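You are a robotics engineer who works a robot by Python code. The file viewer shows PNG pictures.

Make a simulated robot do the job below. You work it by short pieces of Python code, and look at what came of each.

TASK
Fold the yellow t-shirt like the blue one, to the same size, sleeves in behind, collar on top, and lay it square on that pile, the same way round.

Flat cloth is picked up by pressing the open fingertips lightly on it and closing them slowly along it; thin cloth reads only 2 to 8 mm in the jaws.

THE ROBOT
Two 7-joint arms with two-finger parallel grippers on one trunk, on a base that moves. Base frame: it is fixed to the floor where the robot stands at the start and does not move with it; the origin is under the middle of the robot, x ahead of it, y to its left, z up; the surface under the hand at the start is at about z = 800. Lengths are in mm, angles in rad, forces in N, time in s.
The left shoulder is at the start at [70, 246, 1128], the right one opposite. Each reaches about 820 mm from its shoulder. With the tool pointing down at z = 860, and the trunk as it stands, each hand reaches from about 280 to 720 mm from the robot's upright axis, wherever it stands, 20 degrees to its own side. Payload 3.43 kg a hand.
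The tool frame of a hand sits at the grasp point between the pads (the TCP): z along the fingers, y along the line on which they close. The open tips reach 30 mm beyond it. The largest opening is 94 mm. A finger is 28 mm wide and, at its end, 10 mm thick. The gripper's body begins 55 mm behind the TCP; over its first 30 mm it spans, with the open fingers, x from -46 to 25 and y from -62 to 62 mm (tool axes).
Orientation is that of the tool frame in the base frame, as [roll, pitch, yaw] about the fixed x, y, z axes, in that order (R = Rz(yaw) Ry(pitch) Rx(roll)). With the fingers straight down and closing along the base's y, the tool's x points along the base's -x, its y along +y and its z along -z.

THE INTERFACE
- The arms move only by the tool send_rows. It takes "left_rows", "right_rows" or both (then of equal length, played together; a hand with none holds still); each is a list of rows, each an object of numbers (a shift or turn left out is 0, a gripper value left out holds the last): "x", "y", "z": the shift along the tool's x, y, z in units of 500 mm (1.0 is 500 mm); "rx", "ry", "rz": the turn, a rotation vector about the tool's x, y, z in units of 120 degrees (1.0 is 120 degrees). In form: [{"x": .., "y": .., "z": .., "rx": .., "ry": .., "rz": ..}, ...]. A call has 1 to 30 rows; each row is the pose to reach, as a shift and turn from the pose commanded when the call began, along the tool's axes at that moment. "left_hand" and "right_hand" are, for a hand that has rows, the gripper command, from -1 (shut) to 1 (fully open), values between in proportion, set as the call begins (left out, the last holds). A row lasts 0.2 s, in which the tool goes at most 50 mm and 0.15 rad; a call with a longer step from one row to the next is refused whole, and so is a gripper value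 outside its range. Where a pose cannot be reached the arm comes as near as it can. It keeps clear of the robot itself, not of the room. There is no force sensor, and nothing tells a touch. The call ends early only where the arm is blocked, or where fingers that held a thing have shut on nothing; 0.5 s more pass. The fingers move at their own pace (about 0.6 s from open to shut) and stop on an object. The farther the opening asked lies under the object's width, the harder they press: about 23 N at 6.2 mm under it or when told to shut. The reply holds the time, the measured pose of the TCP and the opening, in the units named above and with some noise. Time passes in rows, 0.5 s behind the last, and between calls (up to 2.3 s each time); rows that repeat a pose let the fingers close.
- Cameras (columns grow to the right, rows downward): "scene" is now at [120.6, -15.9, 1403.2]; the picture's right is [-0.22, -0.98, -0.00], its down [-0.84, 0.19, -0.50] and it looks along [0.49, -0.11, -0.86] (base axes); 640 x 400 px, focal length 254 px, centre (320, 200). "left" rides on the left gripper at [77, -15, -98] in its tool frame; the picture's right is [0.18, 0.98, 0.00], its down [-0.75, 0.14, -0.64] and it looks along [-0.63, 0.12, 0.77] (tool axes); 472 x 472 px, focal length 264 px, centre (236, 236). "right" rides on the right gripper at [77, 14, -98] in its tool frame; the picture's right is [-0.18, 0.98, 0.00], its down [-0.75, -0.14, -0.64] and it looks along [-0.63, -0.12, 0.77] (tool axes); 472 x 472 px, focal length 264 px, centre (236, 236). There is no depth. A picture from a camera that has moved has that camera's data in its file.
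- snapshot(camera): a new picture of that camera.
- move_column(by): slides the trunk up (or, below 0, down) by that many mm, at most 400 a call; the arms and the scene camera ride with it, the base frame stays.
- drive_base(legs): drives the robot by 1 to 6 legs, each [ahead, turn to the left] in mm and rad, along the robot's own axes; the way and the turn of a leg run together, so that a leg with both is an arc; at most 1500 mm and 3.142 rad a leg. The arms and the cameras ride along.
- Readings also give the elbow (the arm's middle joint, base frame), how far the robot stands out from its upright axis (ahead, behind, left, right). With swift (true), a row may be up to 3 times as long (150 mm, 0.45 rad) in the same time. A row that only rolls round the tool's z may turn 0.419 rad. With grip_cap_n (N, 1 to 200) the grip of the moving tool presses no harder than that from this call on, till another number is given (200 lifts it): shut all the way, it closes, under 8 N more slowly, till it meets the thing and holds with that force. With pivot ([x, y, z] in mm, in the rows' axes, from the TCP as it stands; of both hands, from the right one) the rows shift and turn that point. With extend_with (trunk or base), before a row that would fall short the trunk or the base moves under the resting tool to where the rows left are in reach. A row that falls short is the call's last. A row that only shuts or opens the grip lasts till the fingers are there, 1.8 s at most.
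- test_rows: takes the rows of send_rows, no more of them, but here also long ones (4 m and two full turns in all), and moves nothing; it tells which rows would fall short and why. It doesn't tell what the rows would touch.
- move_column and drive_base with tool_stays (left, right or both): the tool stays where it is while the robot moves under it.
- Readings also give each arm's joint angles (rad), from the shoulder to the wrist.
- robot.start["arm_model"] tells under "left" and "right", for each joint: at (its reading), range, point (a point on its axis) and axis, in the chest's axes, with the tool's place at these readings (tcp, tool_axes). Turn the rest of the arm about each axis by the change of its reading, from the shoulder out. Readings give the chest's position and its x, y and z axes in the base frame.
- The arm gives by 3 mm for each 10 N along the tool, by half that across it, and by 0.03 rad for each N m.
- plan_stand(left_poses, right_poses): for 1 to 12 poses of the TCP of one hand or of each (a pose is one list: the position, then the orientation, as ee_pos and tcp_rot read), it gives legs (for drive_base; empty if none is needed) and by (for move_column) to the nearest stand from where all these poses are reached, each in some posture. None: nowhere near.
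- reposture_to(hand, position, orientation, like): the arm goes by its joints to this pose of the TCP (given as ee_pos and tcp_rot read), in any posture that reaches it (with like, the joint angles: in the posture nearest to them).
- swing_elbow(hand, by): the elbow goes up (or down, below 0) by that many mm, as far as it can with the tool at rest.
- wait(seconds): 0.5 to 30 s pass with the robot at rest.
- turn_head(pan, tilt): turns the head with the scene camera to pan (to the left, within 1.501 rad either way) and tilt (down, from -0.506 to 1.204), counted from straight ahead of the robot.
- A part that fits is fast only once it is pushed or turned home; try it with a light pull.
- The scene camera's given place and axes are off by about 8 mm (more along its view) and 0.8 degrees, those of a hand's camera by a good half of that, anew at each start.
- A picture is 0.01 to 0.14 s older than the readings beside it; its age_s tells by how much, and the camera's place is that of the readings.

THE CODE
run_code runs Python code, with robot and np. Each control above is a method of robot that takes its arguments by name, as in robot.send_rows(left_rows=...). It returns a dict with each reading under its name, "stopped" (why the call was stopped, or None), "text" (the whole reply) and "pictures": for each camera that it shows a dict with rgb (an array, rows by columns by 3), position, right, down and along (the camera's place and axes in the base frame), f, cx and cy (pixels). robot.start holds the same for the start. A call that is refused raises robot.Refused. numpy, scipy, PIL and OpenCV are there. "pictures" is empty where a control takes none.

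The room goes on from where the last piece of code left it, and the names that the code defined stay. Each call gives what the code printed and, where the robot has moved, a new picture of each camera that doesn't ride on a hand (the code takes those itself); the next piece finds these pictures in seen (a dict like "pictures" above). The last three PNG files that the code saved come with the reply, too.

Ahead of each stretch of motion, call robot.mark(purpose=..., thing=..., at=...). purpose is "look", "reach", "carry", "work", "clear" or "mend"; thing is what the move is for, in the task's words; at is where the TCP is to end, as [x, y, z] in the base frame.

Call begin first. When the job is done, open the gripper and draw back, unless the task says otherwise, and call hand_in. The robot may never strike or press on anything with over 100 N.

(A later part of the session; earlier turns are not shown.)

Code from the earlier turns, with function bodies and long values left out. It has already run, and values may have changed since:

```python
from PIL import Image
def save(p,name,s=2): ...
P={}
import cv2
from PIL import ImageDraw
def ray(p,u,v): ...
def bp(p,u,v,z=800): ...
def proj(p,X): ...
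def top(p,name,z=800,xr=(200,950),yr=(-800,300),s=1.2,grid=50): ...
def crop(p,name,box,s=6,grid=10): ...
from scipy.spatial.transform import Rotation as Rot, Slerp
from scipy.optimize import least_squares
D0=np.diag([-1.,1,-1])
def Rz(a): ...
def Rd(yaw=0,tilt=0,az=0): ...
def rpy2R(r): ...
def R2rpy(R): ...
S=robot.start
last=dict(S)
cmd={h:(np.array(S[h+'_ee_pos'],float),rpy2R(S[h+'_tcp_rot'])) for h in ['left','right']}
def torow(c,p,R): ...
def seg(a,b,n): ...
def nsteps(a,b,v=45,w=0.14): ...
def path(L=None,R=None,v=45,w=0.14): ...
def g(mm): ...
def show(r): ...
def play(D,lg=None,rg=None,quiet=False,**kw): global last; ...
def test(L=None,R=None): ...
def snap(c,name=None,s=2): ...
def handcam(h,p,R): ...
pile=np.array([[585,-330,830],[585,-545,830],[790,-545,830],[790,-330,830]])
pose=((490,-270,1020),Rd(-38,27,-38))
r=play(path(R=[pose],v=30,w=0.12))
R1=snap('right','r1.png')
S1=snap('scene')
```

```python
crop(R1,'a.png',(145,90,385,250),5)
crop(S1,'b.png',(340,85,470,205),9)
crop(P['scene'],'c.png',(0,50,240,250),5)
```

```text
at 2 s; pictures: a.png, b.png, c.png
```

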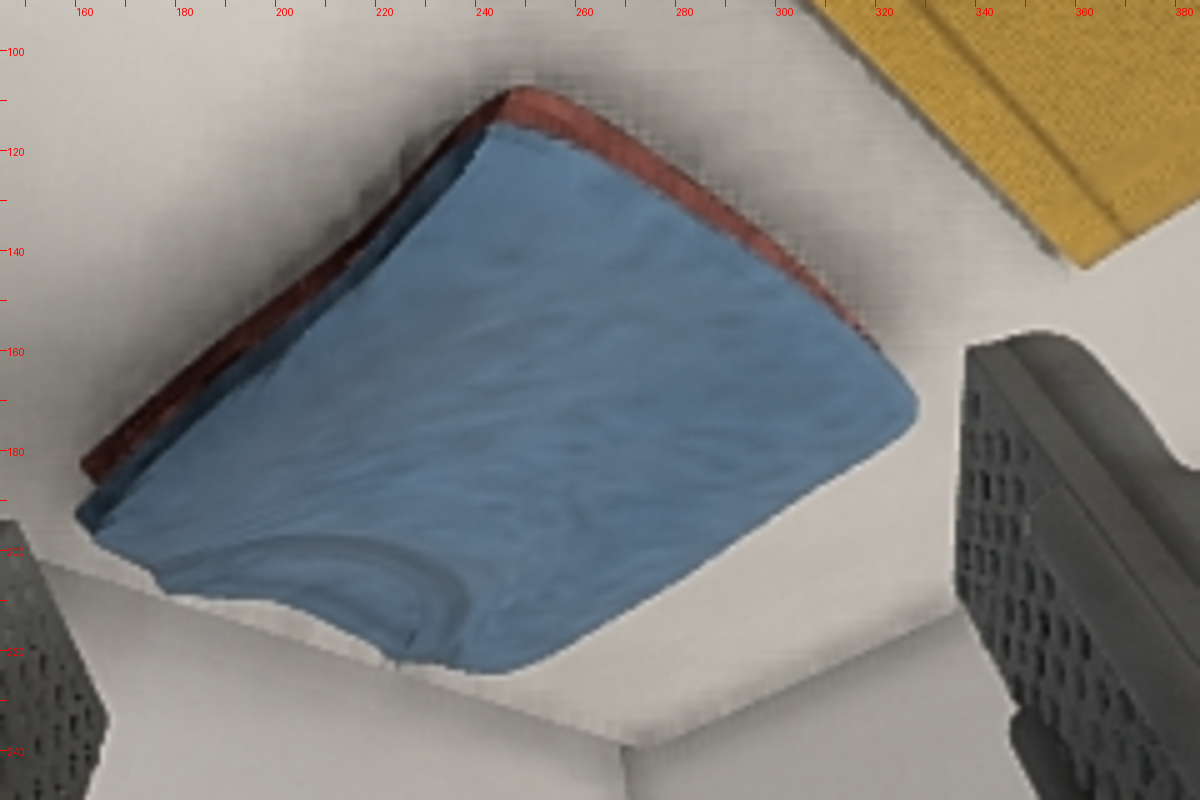

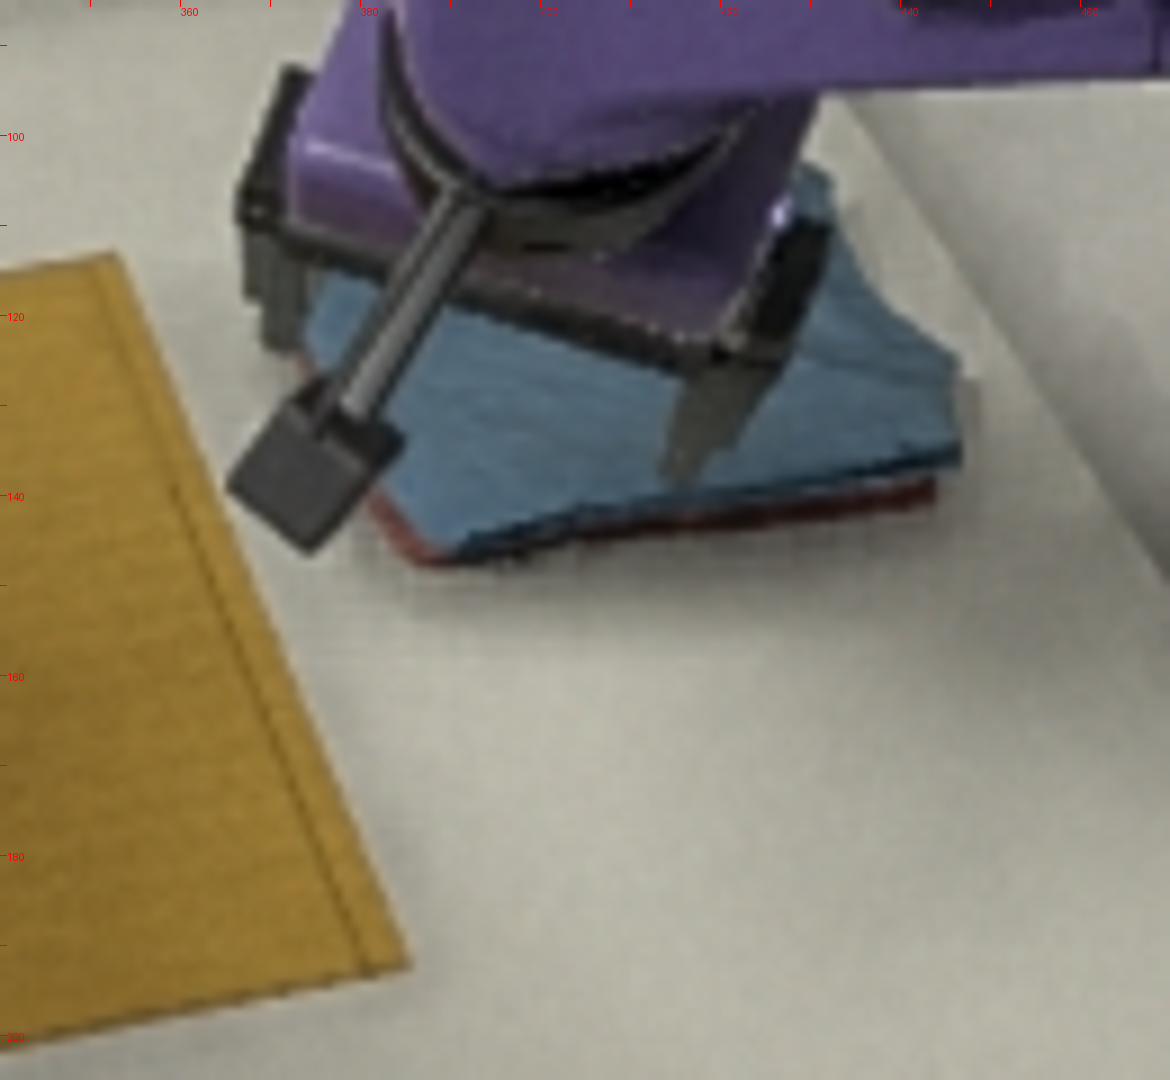

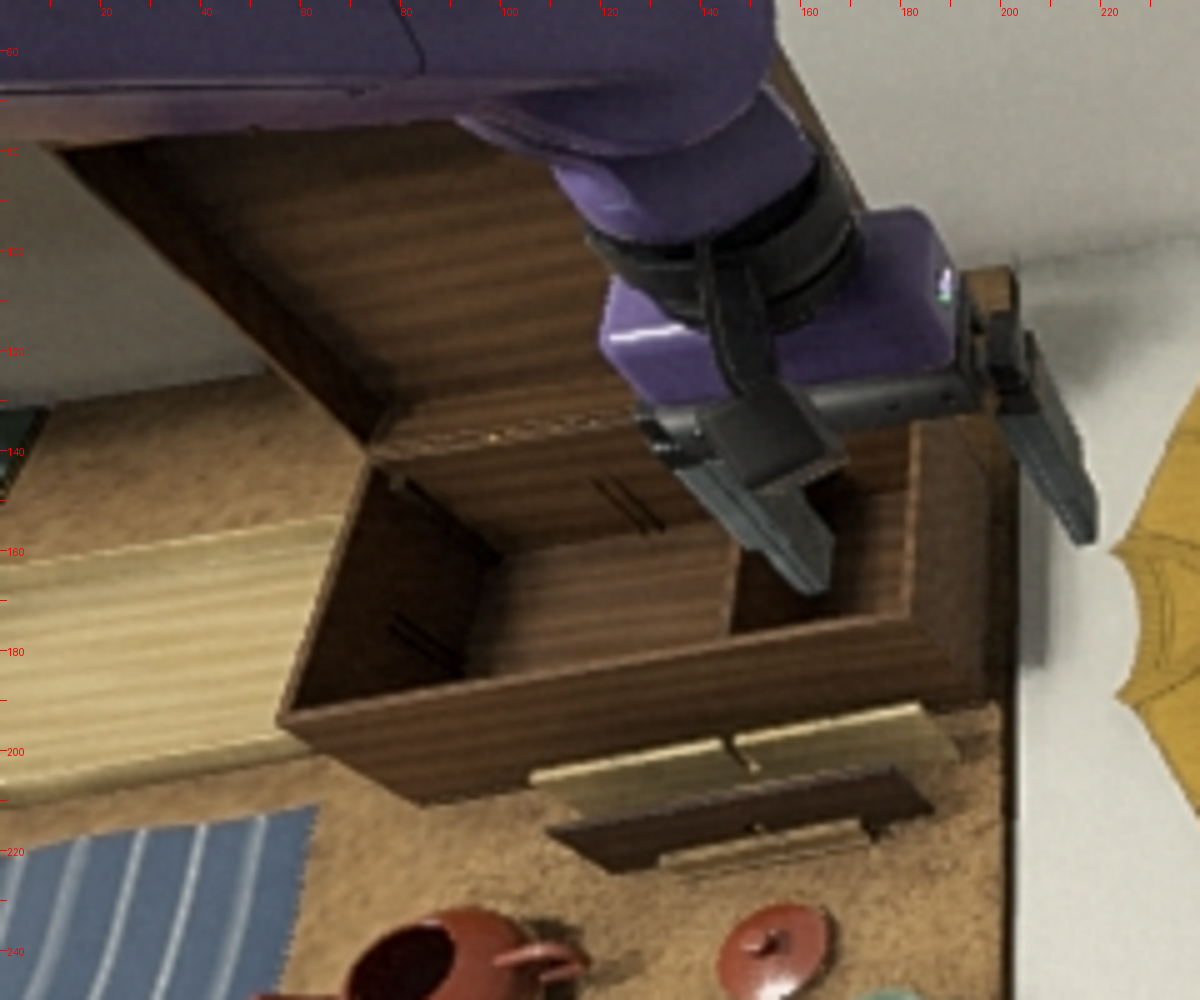

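```python
views={'S0':('scene',P['scene']),'L0':('left',P['left']),'R0':('right',P['right']),'R1':('right',R1)}
obs=[]
def ob(v,**k):
    for n,uv in k.items(): obs.append((v,n,np.array(uv[:2],float),uv[2] if len(uv)>2 else 0.6))
ob('S0',t_coln=(223.4,189.4),t_colf=(222,160.4),t_eye=(273.4,176.2),t_hemn=(385.6,192.2),t_hemf=(353,113),t_pitn=(294.4,210.6),t_pitf=(278.2,124.6),t_sln=(302,221.4),t_slf=(280.6,116),t_shn=(240,212.6),t_shf=(236,136.4),
   t_tipn=(270.5,248),t_tipf=(252.5,109),
   b_coln=(446.7,125),b_rednr=(444,141),b_nl=(388.5,146.3,1.2),b_nr=(446.7,137,1.0),x_top=(182,173,1),x_bot=(196.5,190.5,1))
ob('L0',t_coln=(232,155.4),t_colf=(220,219.6),t_eye=(117.2,144.4),t_shn=(208.8,74.2),t_shf=(188.6,255.4),t_pitn=(60,9,1),x_top=(291.5,207,1.5),x_bot=(280,174,1.5))
ob('R0',t_hemn=(190.8,153.2),t_hemf=(235.8,297.8),t_pitn=(389,114.5,1),t_sln=(380.5,85.5,1),t_slf=(352,296,1),t_pitf=(361,283,1),b_nl=(182,246.5,1.2),b_fl=(210.5,307,2),b_nr=(79,259.5,1))
ob('R1',t_hemf=(362,144),b_coln=(177,208),b_rednr=(160.7,182.5),b_nl=(243,114.5,1.2),b_fl=(328.5,173,2),b_nr=(160,193,1))
tips=[('R0',(148,194),(1,-1)),('R0',(166.5,234.5),(-1,-1)),('R0',(338,159.4),(1,1)),('R0',(336,209),(-1,1)),
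      ('L0',(152,163.4),(1,-1)),('L0',(153,208),(-1,-1)),('L0',(332.5,195.5),(1,1)),('L0',(311.5,232.5),(-1,1))]
def corr(p,e):
    A=np.stack([p['right'],p['down'],p['along']],1)
    U,_,Vt=np.linalg.svd(A); A=U@Vt
    q=dict(p); q['position']=np.array(p['position'])+A@e[:3]
    B=A@Rot.from_rotvec(np.radians(e[3:6])).as_matrix()
    q['right'],q['down'],q['along']=B.T
    return q
def BA():
    names=sorted({o[1] for o in obs}); x0=[0.]*18+[802.,12.,30.]
    idx={}
    for n in names:
        o=[o for o in obs if o[1]==n][0]; X=bp(views[o[0]][1],*o[2],802 if n[0]=='t' else 830)
        idx[n]=len(x0); x0+=list(X[:2] if n[0]=='t' else X)
    ci={'scene':0,'left':6,'right':12}
    def pt(x,n): i=idx[n]; return np.r_[x[i:i+2],x[18]] if n[0]=='t' else x[i:i+3]
    def f(x):
        C={v:corr(p,x[ci[c]:ci[c]+6]) for v,(c,p) in views.items()}
        r=[]
        for v,n,uv,s in obs: r+=list((proj(C[v],pt(x,n))-uv)/s)
        for v,uv,(a,b) in tips:
            h=views[v][0]; X=np.array(S[h+'_ee_pos'])+rpy2R(S[h+'_tcp_rot'])@np.array([a*x[19],b*47,x[20]])
            r+=list((proj(C[v],X)-uv)/2.0)
        r+=list(x[0:6]/[5,5,8,.5,.5,.5])+list(x[6:12]/[3,3,4,.3,.3,.3])+list(x[12:18]/[3,3,4,.3,.3,.3])+[(x[18]-802)/15,(x[19]-13)/2,(x[20]-30)/1]
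        return np.array(r)
    s=least_squares(f,x0); x=s.x
    cov=np.linalg.inv(s.jac.T@s.jac)
    print('cost',2*s.cost,len(s.fun)-len(x),'z',x[18],'+-',np.sqrt(cov[18,18]),'tip',x[19:21])
    E={c:x[i:i+6] for c,i in ci.items()}
    for c in E: print(c,E[c].round(2))
    PT={n:pt(x,n) for n in names}
    for n in names: print(n,PT[n].round(1))
    return E,PT,s
E,PT,s_=BA()
print(s_.fun.round(1))
```

```text
cost 41.33911888479104 53 z 802.0861202372362 +- 2.7231792942517403 tip [13.71862945 28.70758093]
scene [  1.67   4.08 -19.16  -0.22   0.03  -0.21]
left [-2.38 -2.68  2.77 -0.05 -0.18 -0.16]
right [-2.63 -4.29 10.51  0.19 -0.27  0.16]
b_coln [ 618.4 -542.6  835.3]
b_fl [ 736.1 -324.9  843.9]
b_nl [ 572.2 -330.8  837.5]
b_nr [ 577.9 -526.4  828.3]
b_rednr [ 578.5 -525.9  809. ]
t_colf [655.  171.8 802.1]
t_coln [547.9 171.8 802.1]
t_eye [561.1  24.3 802.1]
t_hemf [ 772.1 -280.4  802.1]
t_hemn [ 436.7 -279.6  802.1]
t_pitf [769.6 -16.1 802.1]
t_pitn [434.3 -16.8 802.1]
t_shf [744.  127.7 802.1]
t_shn [461.7 130.7 802.1]
t_slf [809.9 -30.3 802.1]
t_sln [398.6 -31.8 802.1]
t_tipf [865.4  61.2 802.1]
t_tipn [343.4  60.  802.1]
x_bot [561.8 243.9 800.9]
x_top [555.8 243.  892.5]
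[-0.6 -0.6  0.2 -0.2  0.6  0.3  0.   0.9  0.2 -0.5  0.4  0.6 -0.4  0.3
  0.6  0.2 -0.2 -0.1 -1.  -0.2 -1.4  1.   0.  -0.  -0.   0.   0.   0.
  0.  -0.3  0.5 -0.3  0.2 -0.4  0.8 -0.5  1.  -0.7 -0.2 -0.3  0.1 -0.1
  0.2  0.1 -0.4 -0.1 -0.9  0.4  0.1  0.2  0.7 -0.1  0.9 -0.2  0.   0.4
 -0.4  0.4 -0.1  0.   0.5  0.3 -0.2 -0.2 -0.4  0.1  0.3 -0.5 -0.1 -0.1
  0.1  0.2  0.1 -0.6  0.   0.  -0.1 -0.2  0.1  0.2  0.1  0.1 -0.2 -0.3
  0.4 -0.5  0.5 -0.4 -0.4  0.6 -0.7 -0.2  0.4 -0.1  0.3  0.2 -0.9 -0.6
  0.3  0.2  0.3  0.8 -2.4 -0.4  0.1 -0.4 -0.8 -0.9  0.7 -0.2 -0.6 -0.5
 -0.9 -1.4  2.6  0.6 -0.9  0.5  0.   0.4 -1.3]
at 2 s; pictures: none, as the robot has not moved
```

```python
def top(p,name,z=802,xr=(250,950),yr=(-650,250),s=1.4,grid=50,pts=None):
    xs=xr[1]-(np.arange(int((xr[1]-xr[0])*s))+.5)/s; ys=yr[1]-(np.arange(int((yr[1]-yr[0])*s))+.5)/s
    Y,X=np.meshgrid(ys,xs)
    W=np.stack([X,Y,np.full_like(X,z)],-1)
    uv=(proj(p,W)-.5).astype(np.float32)
    a=(W-np.array(p['position']))@np.array(p['along'])
    uv[a<=0]=-10
    im=cv2.remap(p['rgb'],uv[...,0],uv[...,1],cv2.INTER_CUBIC)
    im=Image.fromarray(im); d=ImageDraw.Draw(im,'RGBA')
    if grid:
        for x in range(int(np.ceil(xr[0]/grid)*grid),xr[1],grid):
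            r=(xr[1]-x)*s; d.line([(0,r),(im.width,r)],fill=(255,0,0,50)); d.text((2,r),str(x),fill=(255,0,0,255))
        for y in range(int(np.ceil(yr[0]/grid)*grid),yr[1],grid):
            c=(yr[1]-y)*s; d.line([(c,0),(c,im.height)],fill=(255,0,0,50)); d.text((c,2),str(y),fill=(255,0,0,255))
    if pts is not None:
        q=[((yr[1]-a[1])*s,(xr[1]-a[0])*s) for a in pts]; d.line(q+q[:1],fill=(0,255,0,200))
    if name: im.save(name)
    return im
def cs(c,name=None,s=2): return corr(snap(c,name,s),E[c])
top(corr(R1,E['right']),'a.png',z=838,xr=(520,830),yr=(-600,-270),s=3,grid=25)
top(corr(S1,E['scene']),'b.png')
top(corr(P['right'],E['right']),'c.png',z=838,xr=(520,830),yr=(-600,-270),s=3,grid=25)
c1=corr(R1,E['right'])
print('wall corner',bp(c1,270,239.5,800), 'table right edge',bp(c1,0,154,800))
```

```text
wall corner [ 938.66656259 -604.41306726  800.        ] table right edge [ 384.68321876 -600.84521666  800.        ]
at 2 s; pictures: a.png, b.png, c.png
```

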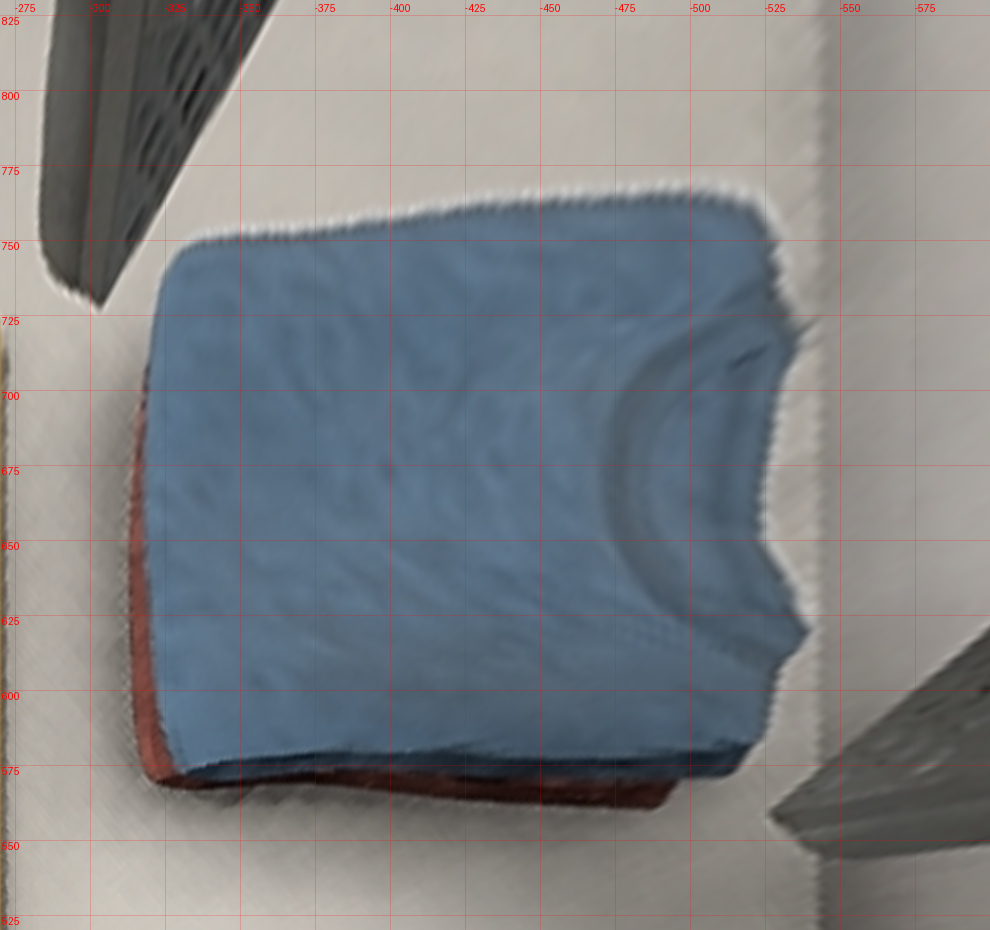

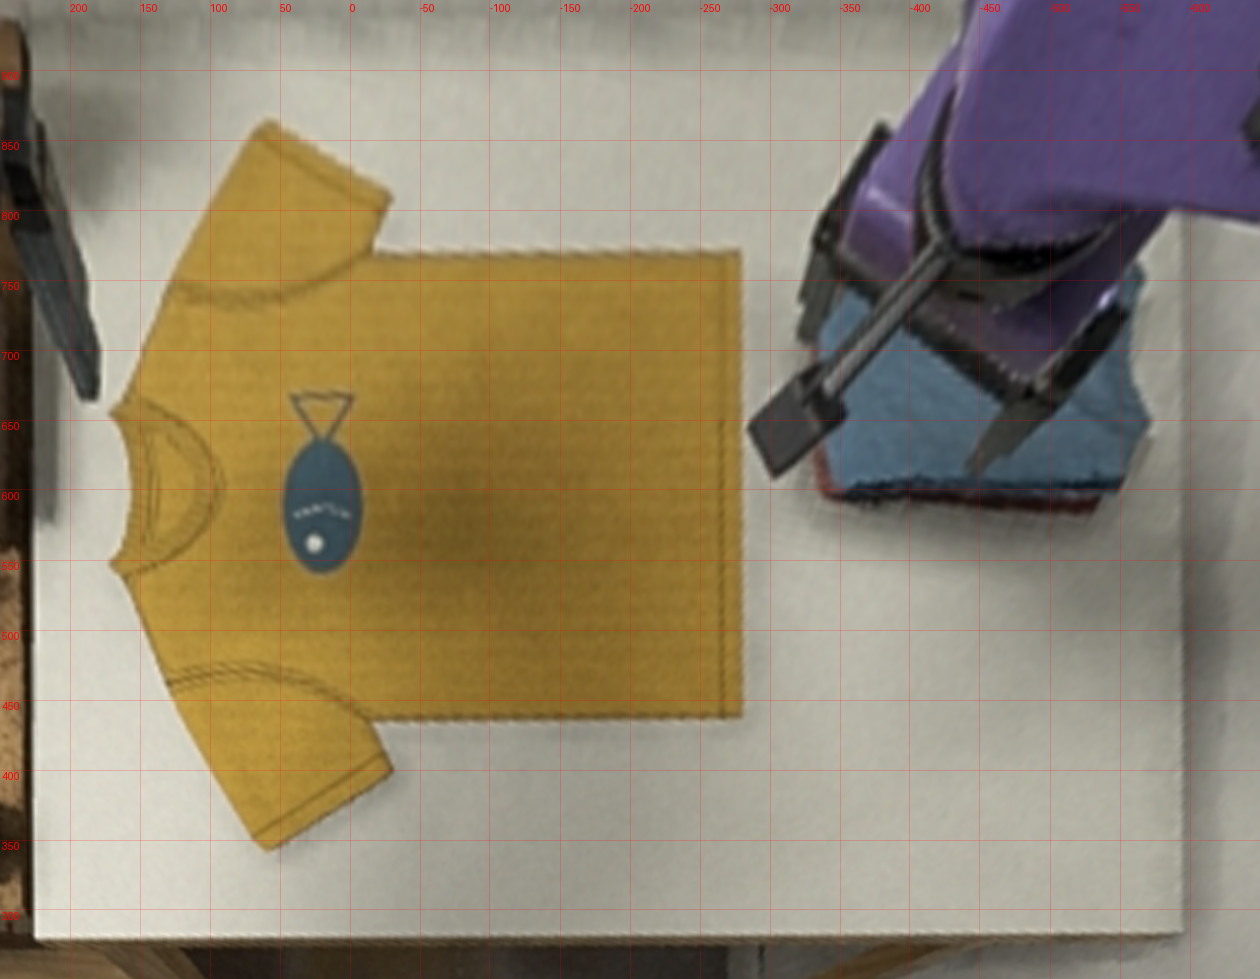

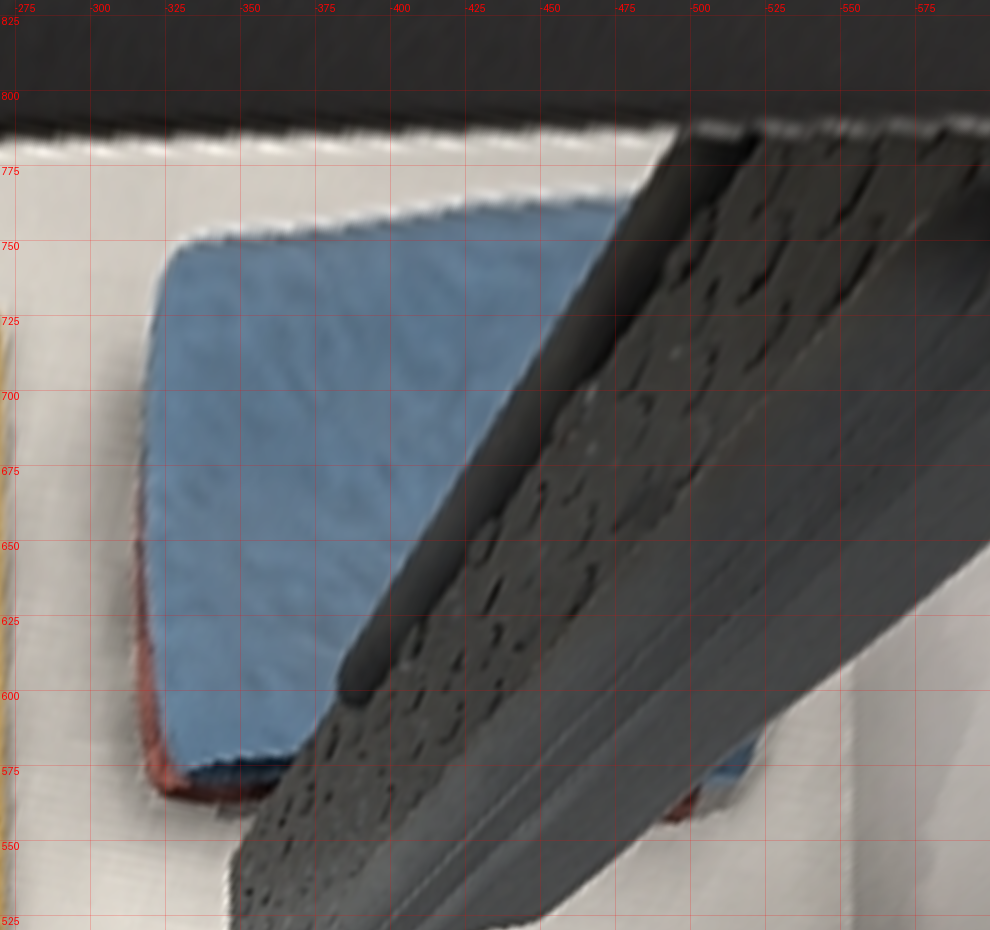

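```python
crop(S1,'a.png',(180,220,480,350),4)
c=corr(S1,E['scene'])
for nm,(u,v,z) in {'box far-left top':(74,142,892),'box near-left top':(56,193.5,892),'lid left top z1050':(12,80,1050),'lid left top z1100':(12,80,1100),'lid right z1000':(165,77,1000),'lid right z1050':(165,77,1050)}.items(): print(nm,bp(c,u,v,z).round())
for x in [660,690,720]:
    print(x); test(L=[((511,122,900),Rd(-90)),((x,122,835),Rd(-90))],R=[((511,-262,900),Rd(-90)),((x,-262,835),Rd(-90))])
test(L=[((511,122,830),Rd(-90)),((420,122,1100),Rd(-90)),((350,122,1200),Rd(-90))],R=[((511,-262,830),Rd(-90)),((420,-262,1100),Rd(-90)),((350,-262,1200),Rd(-90))])
def pl(p,R): return list(map(float,p))+list(map(float,R2rpy(R)))
print(robot.plan_stand(left_poses=[pl((740,-520,870),Rd(-90)),pl((740,-110,830),Rd(-90))],right_poses=[pl((595,-520,870),Rd(-90)),pl((595,-110,830),Rd(-90))]))
print(robot.plan_stand(left_poses=[pl((760,122,835),Rd(-90)),pl((400,122,1200),Rd(-90))],right_poses=[pl((760,-262,835),Rd(-90)),pl((400,-262,1200),Rd(-90))]))
```

```text
box far-left top [726. 539. 892.]
box near-left top [556. 539. 892.]
lid left top z1050 [ 773.  559. 1050.]
lid left top z1100 [ 682.  481. 1100.]
lid right z1000 [ 793.  251. 1000.]
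lid right z1050 [ 711.  219. 1050.]
660
every row is in reach
690
left hand would fall short: row 2 (row 2: the arm is stretched; short by 14.0 mm and 0.0 rad; no clear posture reaches the last pose from here; it does with the base 100.0 mm ahead and 0.0 to the left; it does with the tool turned by [0.0, -0.524, 0.0] rad about the base axes; with extend_with the robot looks for a place from which the rows are in reach)
720
left hand would fall short: row 2 (row 2: the arm is stretched; short by 43.0 mm and 0.0 rad; no clear posture reaches the last pose from here; it does with the base 100.0 mm ahead and 0.0 to the left; it does with the tool turned by [0.0, -0.524, 0.0] rad about the base axes; with extend_with the robot looks for a place from which the rows are in reach)
right hand would fall short: row 2 (row 2: the arm is stretched; short by 32.0 mm and 0.0 rad; no clear posture reaches the last pose from here; it does with the base 100.0 mm ahead and 0.0 to the left; it does with the tool turned by [0.0, -0.524, 0.0] rad about the base axes; with extend_with the robot looks for a place from which the rows are in reach)
right hand would fall short: row 3 (row 3: joint 1, 7 at its end (1 is at the shoulder); short by 52.0 mm and 0.0 rad; another posture of the arm reaches the last pose; with extend_with the robot looks for a place from which the rows are in reach)
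{'stopped': None, 'text': 'legs: None\nby: None', 'legs': None, 'by': None, 'pictures': {}}
{'stopped': None, 'text': 'legs: [[0.0, -0.588], [270.4, 0.0], [0.0, 0.85]]\nby: -100.0', 'legs': [[0.0, -0.588], [270.4, 0.0], [0.0, 0.85]], 'by': -100.0, 'pictures': {}}
at 2 s; pictures: scene, a.png
```

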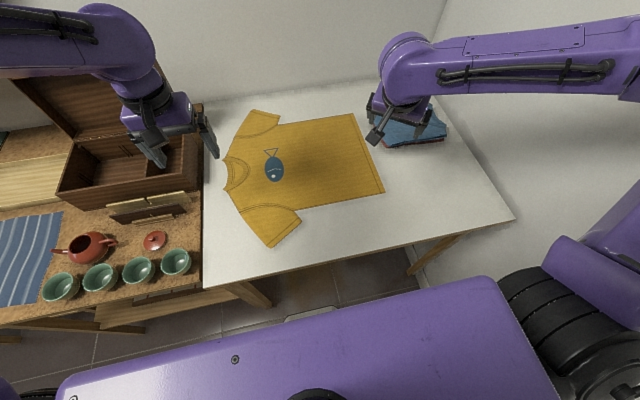

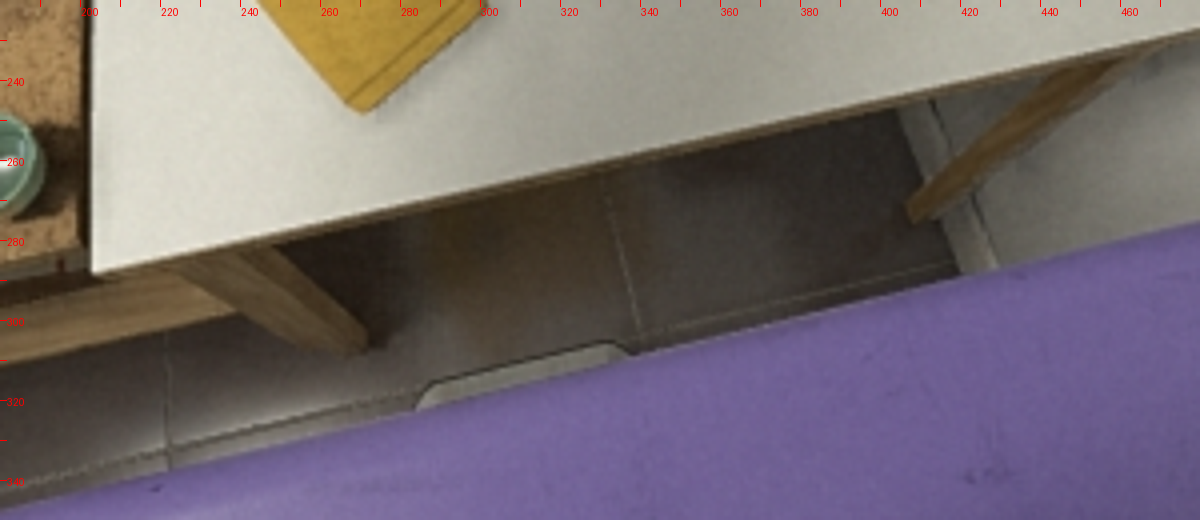

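```python
def tipP(tip,R): return (np.asarray(tip,float)-30*R[:,2],R)   # TCP pose from fingertip place
def step1(y,yaw,dx,xe=390,te=20):
    W=[((698,y,880),0),((698,y,800),0),((715,y,980),20),((775,y,1170),45),((580,y,985),35),((xe,y,812),te)]
    return [tipP(np.array(t)-[dx,0,0],Rd(yaw,a,0)) for t,a in W]
for yl,yr in [(-90,-90),(-90,90),(90,90)]:
    print('---',yl,yr)
    test(L=[((560,140,1000),Rd(yl/2))]+step1(122,yl,60),R=[((540,-262,1000),Rd(yr/3))]+step1(-262,yr,60))
```

```text
--- -90 -90
left hand would fall short: row 7 (row 7: joint 4 at its end (1 is at the shoulder); short by 25.0 mm and 0.017 rad; the last pose is in reach with the trunk moved by 50.0 mm; with extend_with the robot looks for a place from which the rows are in reach)
right hand would fall short: row 7 (row 7: joint 4 at its end (1 is at the shoulder); short by 118.0 mm and 0.122 rad; the last pose is in reach with the trunk moved by 100.0 mm; with extend_with the robot looks for a place from which the rows are in reach)
--- -90 90
left hand would fall short: row 7 (row 7: joint 4 at its end (1 is at the shoulder); short by 25.0 mm and 0.017 rad; the last pose is in reach with the trunk moved by 50.0 mm; with extend_with the robot looks for a place from which the rows are in reach)
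right hand would fall short: row 7 (row 7: joint 4 at its end (1 is at the shoulder); short by 118.0 mm and 0.14 rad; the last pose is in reach with the trunk moved by 100.0 mm; with extend_with the robot looks for a place from which the rows are in reach)
--- 90 90
left hand would fall short: row 7 (row 7: the arm would meet the robot's body; short by 175.0 mm and 0.209 rad; the last pose is in reach with the trunk moved by 50.0 mm; with extend_with the robot looks for a place from which the rows are in reach)
right hand would fall short: row 7 (row 7: joint 4 at its end (1 is at the shoulder); short by 118.0 mm and 0.14 rad; the last pose is in reach with the trunk moved by 100.0 mm; with extend_with the robot looks for a place from which the rows are in reach)
at 2 s; pictures: scene
```

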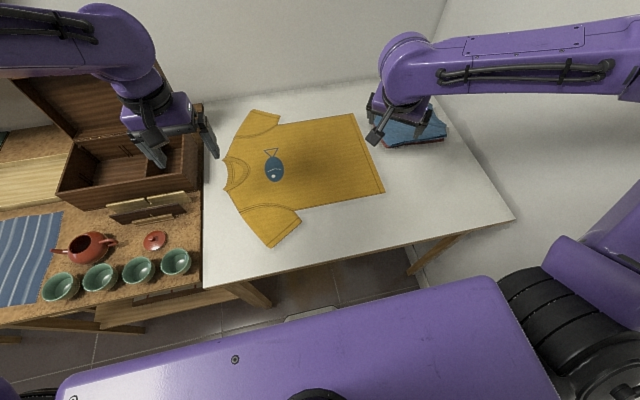

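```python
def tq(L=None,R=None):
    a={}
    if L: a['left_rows']=[torow(cmd['left'],*x) for x in L]
    if R: a['right_rows']=[torow(cmd['right'],*x) for x in R]
    t=robot.test_rows(**a)['text']
    return ' | '.join(l.split(';')[0]+';'+l.split(';')[1] if ';' in l else l for l in t.split('\n'))
for xe,te in [(390,0),(390,10),(410,10),(430,10),(430,20),(450,20),(450,30)]:
  for yr in [-90,90]:
    print(xe,te,yr,tq(L=[((560,140,1000),Rd(-45))]+step1(122,-90,60,xe,te),R=[((540,-262,1000),Rd(yr/3))]+step1(-262,yr,60,xe,te)))
```

```text
390 0 -90 every row is in reach
390 0 90 every row is in reach
390 10 -90 right hand would fall short: row 7 (row 7: joint 4 at its end (1 is at the shoulder); short by 50.0 mm and 0.087 rad
390 10 90 right hand would fall short: row 7 (row 7: joint 4 at its end (1 is at the shoulder); short by 50.0 mm and 0.087 rad
410 10 -90 every row is in reach
410 10 90 every row is in reach
430 10 -90 every row is in reach
430 10 90 every row is in reach
430 20 -90 right hand would fall short: row 7 (row 7: joint 4 at its end (1 is at the shoulder); short by 12.0 mm and 0.017 rad
430 20 90 right hand would fall short: row 7 (row 7: joint 4 at its end (1 is at the shoulder); short by 12.0 mm and 0.017 rad
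450 20 -90 every row is in reach
450 20 90 every row is in reach
450 30 -90 right hand would fall short: row 7 (row 7: joint 4 at its end (1 is at the shoulder); short by 50.0 mm and 0.017 rad
450 30 90 right hand would fall short: row 7 (row 7: joint 4 at its end (1 is at the shoulder); short by 50.0 mm and 0.017 rad
at 2 s; pictures: scene
```

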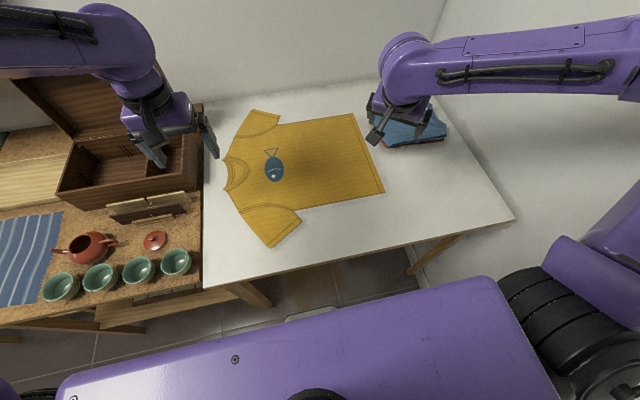

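```python
def meas(n=8):
    rs=[robot.snapshot(camera='left') for _ in range(n)]
    return {h:(np.mean([r[h+'_ee_pos'] for r in rs],0),Rot.from_euler('xyz',[r[h+'_tcp_rot'] for r in rs]).mean().as_matrix()) for h in ['left','right']},rs
def sync():
    m,_=meas()
    for h in m: cmd[h]=m[h]
def err():
    m,rs=meas()
    for h in m: print(h,'meas',m[h][0].round(1),'err',(m[h][0]-cmd[h][0]).round(2),'rot',Rot.from_matrix(m[h][1]@cmd[h][1].T).as_rotvec(degrees=True).round(2),'gap',np.mean([r[h+'_finger_gap'] for r in rs]).round(1))
err()
robot.mark(purpose='reach',thing='yellow t-shirt, far fold line at shoulder and hem',at=[698,122,860])
r=robot.drive_base(legs=[[45,0]]); show(r); sync()
D=path(L=[((610,125,960),Rd(-45)),((698,122,862),Rd(-90))],R=[((620,-264,950),Rd(-64,13,-38)),((698,-262,862),Rd(-90))],v=35,w=0.13)
print(len(D['left']),tq(D['left'],D['right']))
r=play(D,lg=42,rg=42)
err()
L2=snap('left','a.png'); R2=snap('right','b.png'); S2=snap('scene')
```

```text
Traceback (most recent call last):
  File "code12", line 10, in <module>
    err()
    ~~~^^
  File "code12", line 8, in err
    m,rs=meas()
         ~~~~^^
  File "code12", line 3, in meas
    return {h:(np.mean([r[h+'_ee_pos'] for r in rs],0),Rot.from_euler('xyz',[r[h+'_tcp_rot'] for r in rs]).mean().as_matrix()) for h in ['left','right']},rs
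                        ~^^^^^^^^^^^^^
KeyError: 'left_ee_pos'
at 2 s; pictures: none, as the robot has not moved
```

```python
r=robot.snapshot(camera='left'); print(r.keys(), r['text'])
for i in range(5):
    p=robot.snapshot(camera='left')['pictures']['left']; print(p['position'],p['along'])
print(last['text'])
```

```text
dict_keys(['stopped', 'text', 'taken', 'pictures']) taken
[ 407.1  155.3 1141.3] [ 0.6305  0.1168 -0.7673]
[ 407.1  155.3 1141.3] [ 0.6305  0.1168 -0.7673]
[ 407.1  155.3 1141.3] [ 0.6305  0.1168 -0.7673]
[ 407.1  155.3 1141.3] [ 0.6305  0.1168 -0.7673]
[ 407.1  155.3 1141.3] [ 0.6305  0.1168 -0.7673]
time_s: 1.9
left_ee_pos: [484.5, 168.8, 1042.4]
left_tcp_rot: [3.141, 0.0, 3.14]
left_finger_gap: 93.9
left_joint angles: [2.728, 0.215, 0.374, 1.808, -0.052, -1.225, 0.813]
left_elbow: [210.0, 297.0, 1378.0]
right_ee_pos: [490.4, -269.7, 1019.8]
right_tcp_rot: [-3.142, 0.473, 2.478]
right_finger_gap: 93.9
right_joint angles: [2.56, 0.846, 0.661, 2.122, -1.136, -1.508, 2.162]
right_elbow: [202.0, -451.0, 1287.0]
right joints allow a turn about the tool's z of: [2.094, -5.236]
trunk travel left (down, up): [-708.0, 132.0]
robot x, y, heading: [-0.8, 0.6, -0.007]
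stands out: [540.0, 270.0, 360.0, 530.0]
chest position: [0.5, 0.0, 1127.9]
chest axes: [[1.0, 0.0, -0.0005], [0.0, 1.0, 0.0], [0.0005, 0.0, 1.0]]
head pan, tilt: [-0.218, 1.044]
at 2 s; pictures: none, as the robot has not moved
```

```python
def mp(h,r=None):
    r=r or last; return (np.array(r[h+'_ee_pos'],float),rpy2R(r[h+'_tcp_rot']))
def sync(r):
    global last
    last=r
    for h in ['left','right']: cmd[h]=mp(h,r)
def err():
    for h in ['left','right']:
        m=mp(h); print(h,'err',(m[0]-cmd[h][0]).round(2),'rot',Rot.from_matrix(m[1]@cmd[h][1].T).as_rotvec(degrees=True).round(2),'gap',last[h+'_finger_gap'])
robot.mark(purpose='reach',thing='yellow t-shirt, far fold line at shoulder and hem',at=[698,122,860])
r=robot.drive_base(legs=[[45,0]]); show(r); sync(r)
D=path(L=[((610,125,960),Rd(-45)),((698,122,862),Rd(-90))],R=[((620,-264,950),Rd(-64,13,-38)),((698,-262,862),Rd(-90))],v=35,w=0.13)
t=tq(D['left'],D['right']); print(len(D['left']),t)
if t.startswith('every'):
    r=play(D,lg=42,rg=42)
    err()
L2=snap('left','a.png'); R2=snap('right','b.png'); S2=snap('scene')
```

```text
t 3.6 stopped None
  left [528.7, 168.8, 1043.0] [3.141, 0.0, 3.14] gap 93.9 elbow [255.0, 297.0, 1378.0] q [2.728, 0.215, 0.374, 1.808, -0.052, -1.225, 0.813]
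  right [534.2, -269.9, 1020.6] [3.142, 0.475, 2.48] gap 93.9 elbow [247.0, -452.0, 1287.0] q [2.562, 0.85, 0.661, 2.126, -1.138, -1.508, 2.161]
  base [46.8, -3.3, 0.001] chest [44.8, -0.1, 1127.9] out [540.0, 270.0, 360.0, 530.0]
14 every row is in reach
t 7.0 stopped None
  left [699.0, 121.9, 861.7] [-3.141, -0.002, 1.571] gap 42.5 elbow [405.0, 244.0, 1158.0] q [1.751, 0.061, 0.724, 0.764, -0.393, -1.403, -0.709]
  right [698.3, -261.6, 861.6] [-3.14, -0.002, 1.573] gap 41.9 elbow [390.0, -335.0, 1163.0] q [1.773, 0.384, 0.791, 0.897, -0.543, -1.398, 2.276]
  base [46.8, -3.3, 0.001] chest [45.5, -0.1, 1127.6] out [710.0, 270.0, 320.0, 410.0]
left err [ 1.  -0.1 -0.3] rot [0.11 0.03 0.01] gap 42.5
right err [ 0.3  0.4 -0.4] rot [0.11 0.09 0.13] gap 41.9
at 7 s; pictures: scene, a.png, b.png
```

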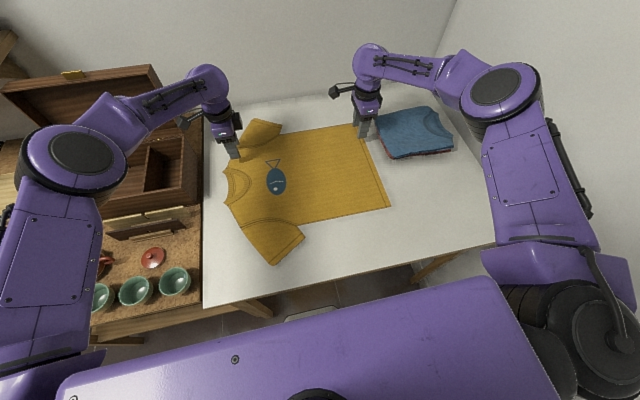

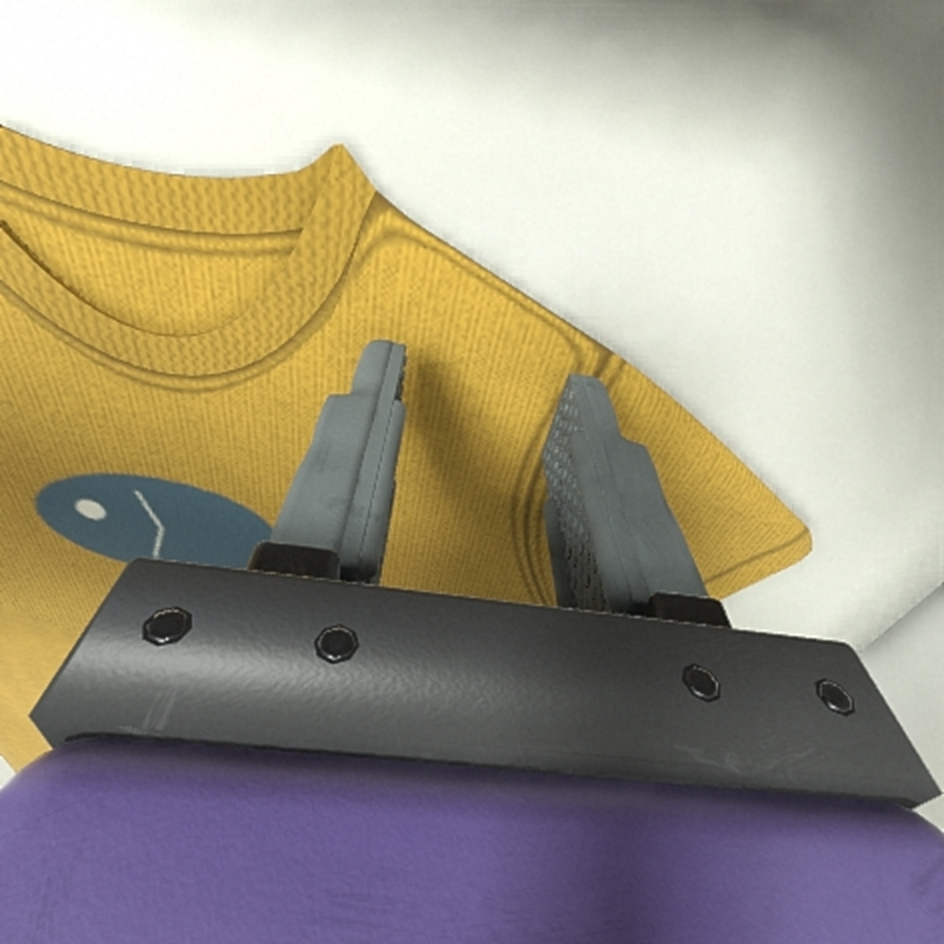

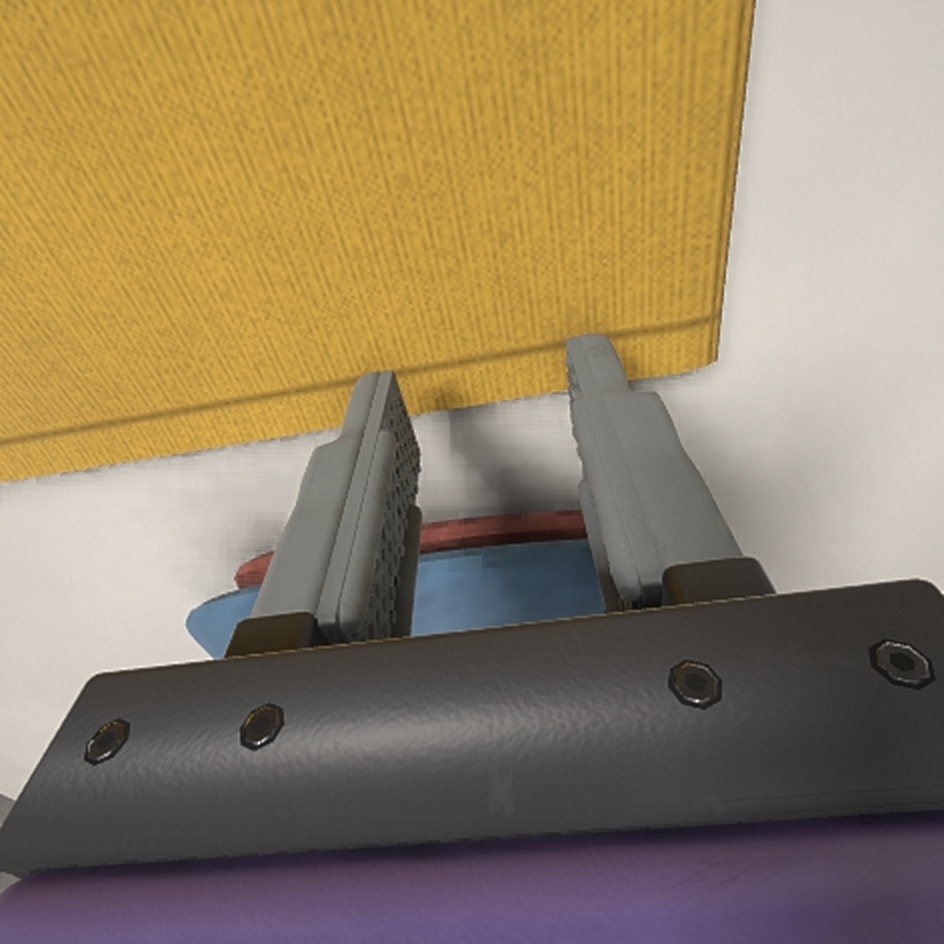

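```python
views.update(L2=('left',L2),R2=('right',R2),S2=('scene',S2))
ob('L2',t_colf=(170,71.5,1.2),t_eye=(45,255,1),t_shf=(307.5,176.5,1.5),t_tipf=(406,269,2))
ob('R2',t_hemf=(358.5,183,1.2))
E,PT,s_=BA()
crop(S2,'a.png',(200,80,470,280),5)
top(corr(S2,E['scene']),'b.png',z=838,xr=(520,830),yr=(-600,-270),s=3,grid=25)
top(corr(L2,E['left']),'c.png',xr=(540,880),yr=(-50,220),s=3,grid=25)
```

```text
cost 56.36265453042274 63 z 803.5942866724344 +- 1.514186412414613 tip [13.8045417  28.98801737]
scene [  0.73   1.88 -20.11  -0.46   0.08  -0.32]
left [-2.86 -2.19  2.32  0.18  0.01 -0.06]
right [-2.82 -4.61 10.2   0.23 -0.19  0.13]
b_coln [ 618.7 -542.4  834.6]
b_fl [ 736.3 -324.3  843.1]
b_nl [ 572.3 -330.6  836.7]
b_nr [ 578.2 -526.3  827.5]
b_rednr [ 578.9 -526.   808.1]
t_colf [652.6 172.1 803.6]
t_coln [545.8 172.3 803.6]
t_eye [558.2  25.7 803.6]
t_hemf [ 769.1 -279.4  803.6]
t_hemn [ 435.6 -278.8  803.6]
t_pitf [766.2 -15.6 803.6]
t_pitn [433.1 -16.2 803.6]
t_shf [740.6 129.3 803.6]
t_shn [460.1 131.3 803.6]
t_slf [806.3 -29.7 803.6]
t_sln [397.3 -31.8 803.6]
t_tipf [855.7  62.3 803.6]
t_tipn [342.   60.4 803.6]
x_bot [560.8 244.9 800. ]
x_top [555.3 243.8 891.7]
at 7 s; pictures: a.png, b.png, c.png
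```

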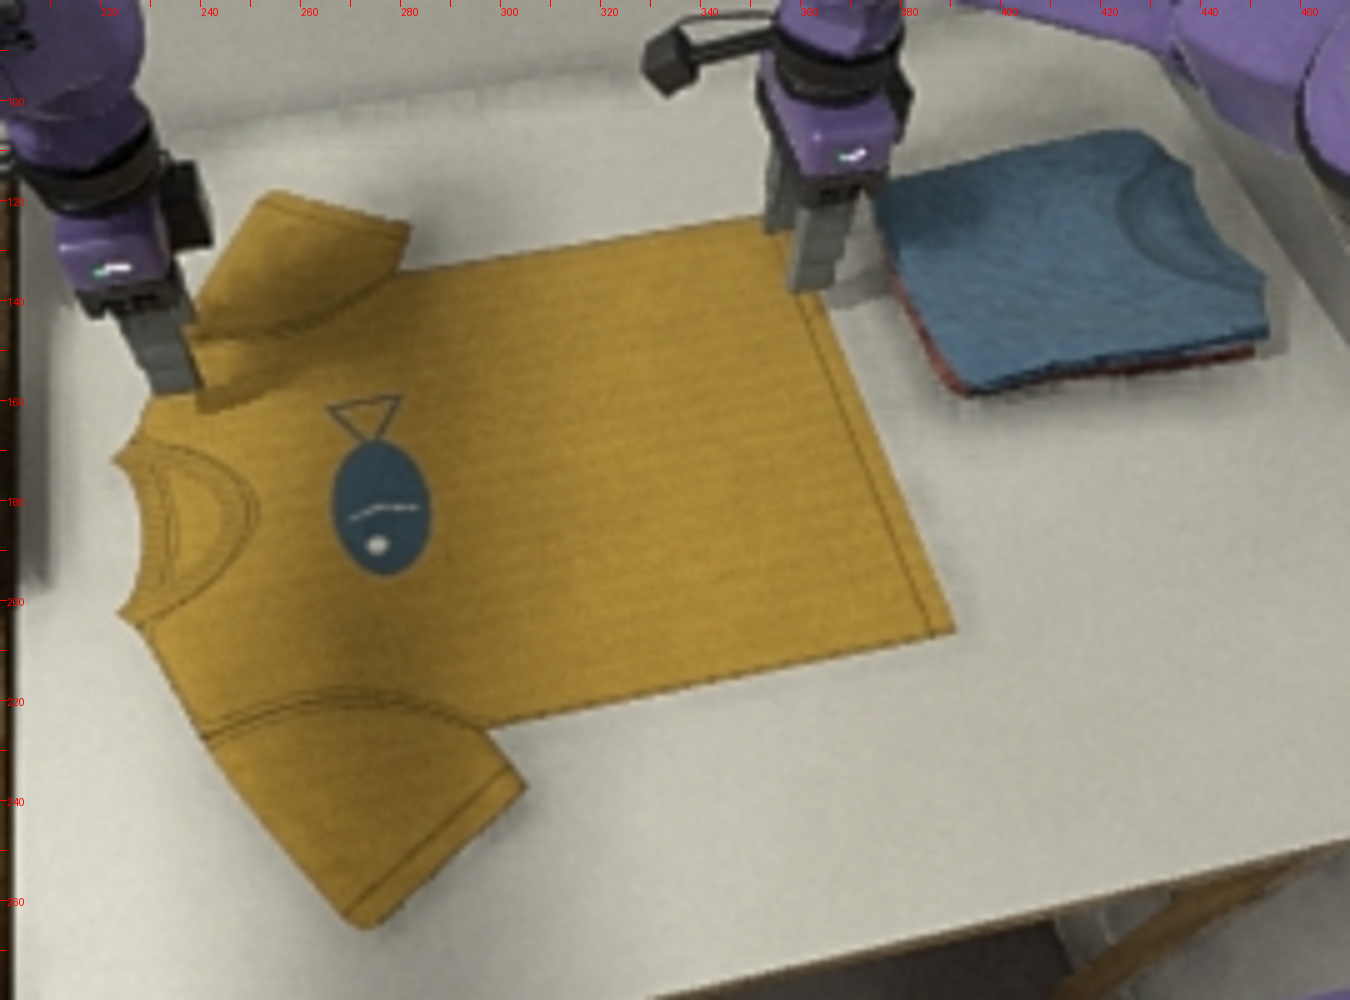

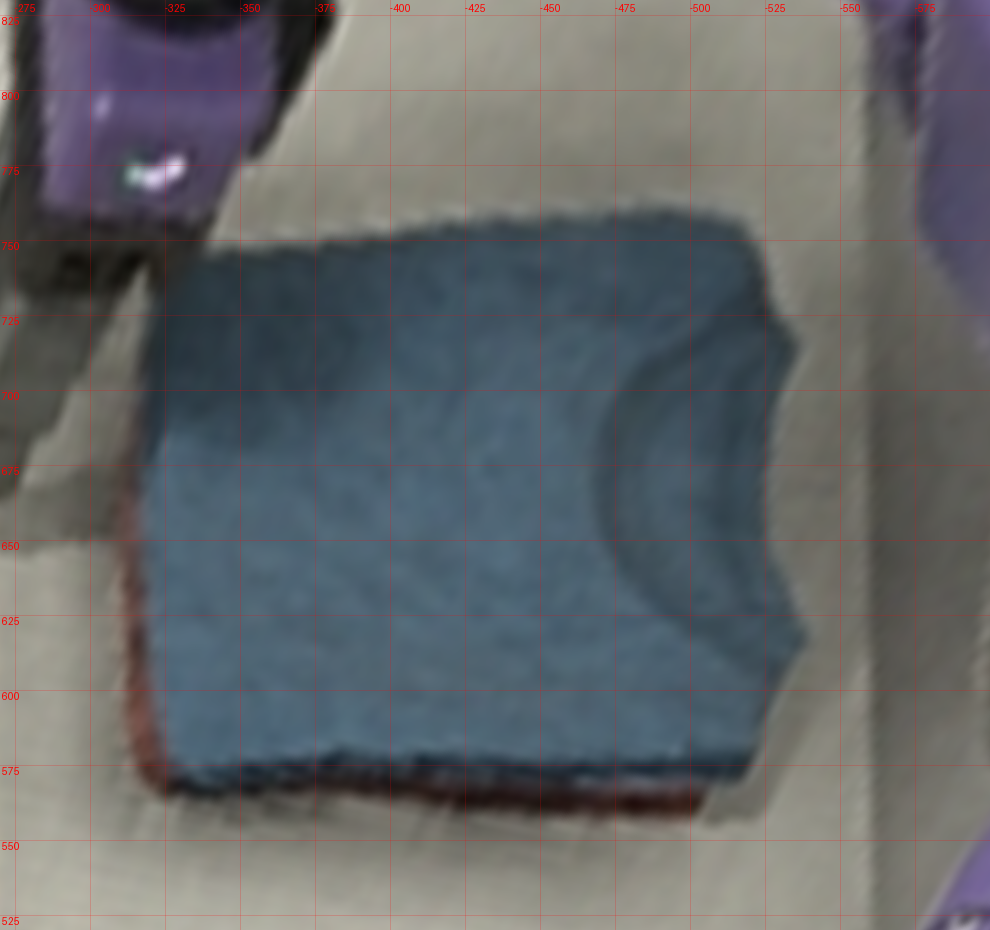

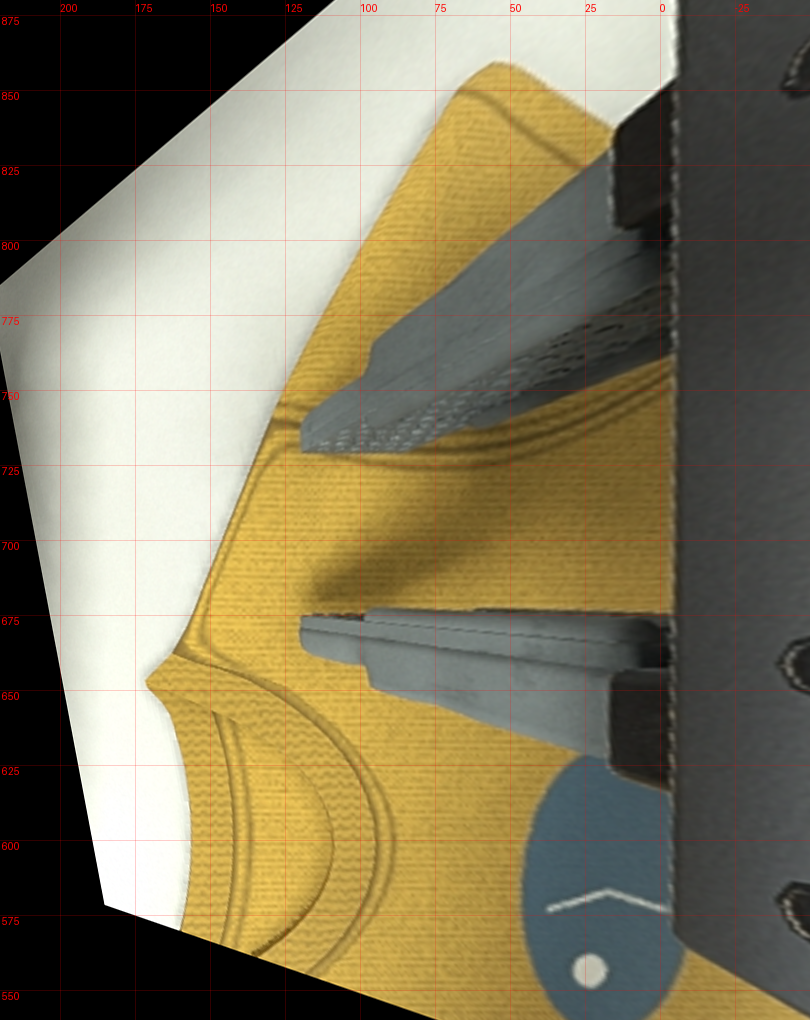

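```python
robot.mark(purpose='reach',thing='yellow t-shirt, far fold line at shoulder and hem',at=[693,122,830])
D=path(L=[((693,122,840),Rd(-90)),((693,122,830),Rd(-90))],R=[((695.5,-261,840),Rd(-90)),((695.5,-261,830),Rd(-90))],v=[12,4])
r=play(D); err()
L3=snap('left','a.png'); R3=snap('right','b.png')
```

```text
t 8.3 stopped None
  left [693.4, 122.2, 832.1] [3.138, 0.0, 1.572] gap 42.2 elbow [406.0, 246.0, 1143.0] q [1.695, 0.068, 0.74, 0.768, -0.461, -1.346, -0.71]
  right [695.9, -260.7, 833.4] [3.14, 0.002, 1.573] gap 41.9 elbow [393.0, -333.0, 1146.0] q [1.707, 0.377, 0.812, 0.873, -0.593, -1.349, 2.262]
  base [46.9, -3.3, 0.001] chest [44.2, 0.3, 1128.5] out [710.0, 270.0, 320.0, 410.0]
left err [0.4 0.2 2.1] rot [ 0.   -0.21  0.07] gap 42.2
right err [0.4 0.3 3.4] rot [-0.11 -0.09  0.13] gap 41.9
at 8 s; pictures: scene, a.png, b.png
```

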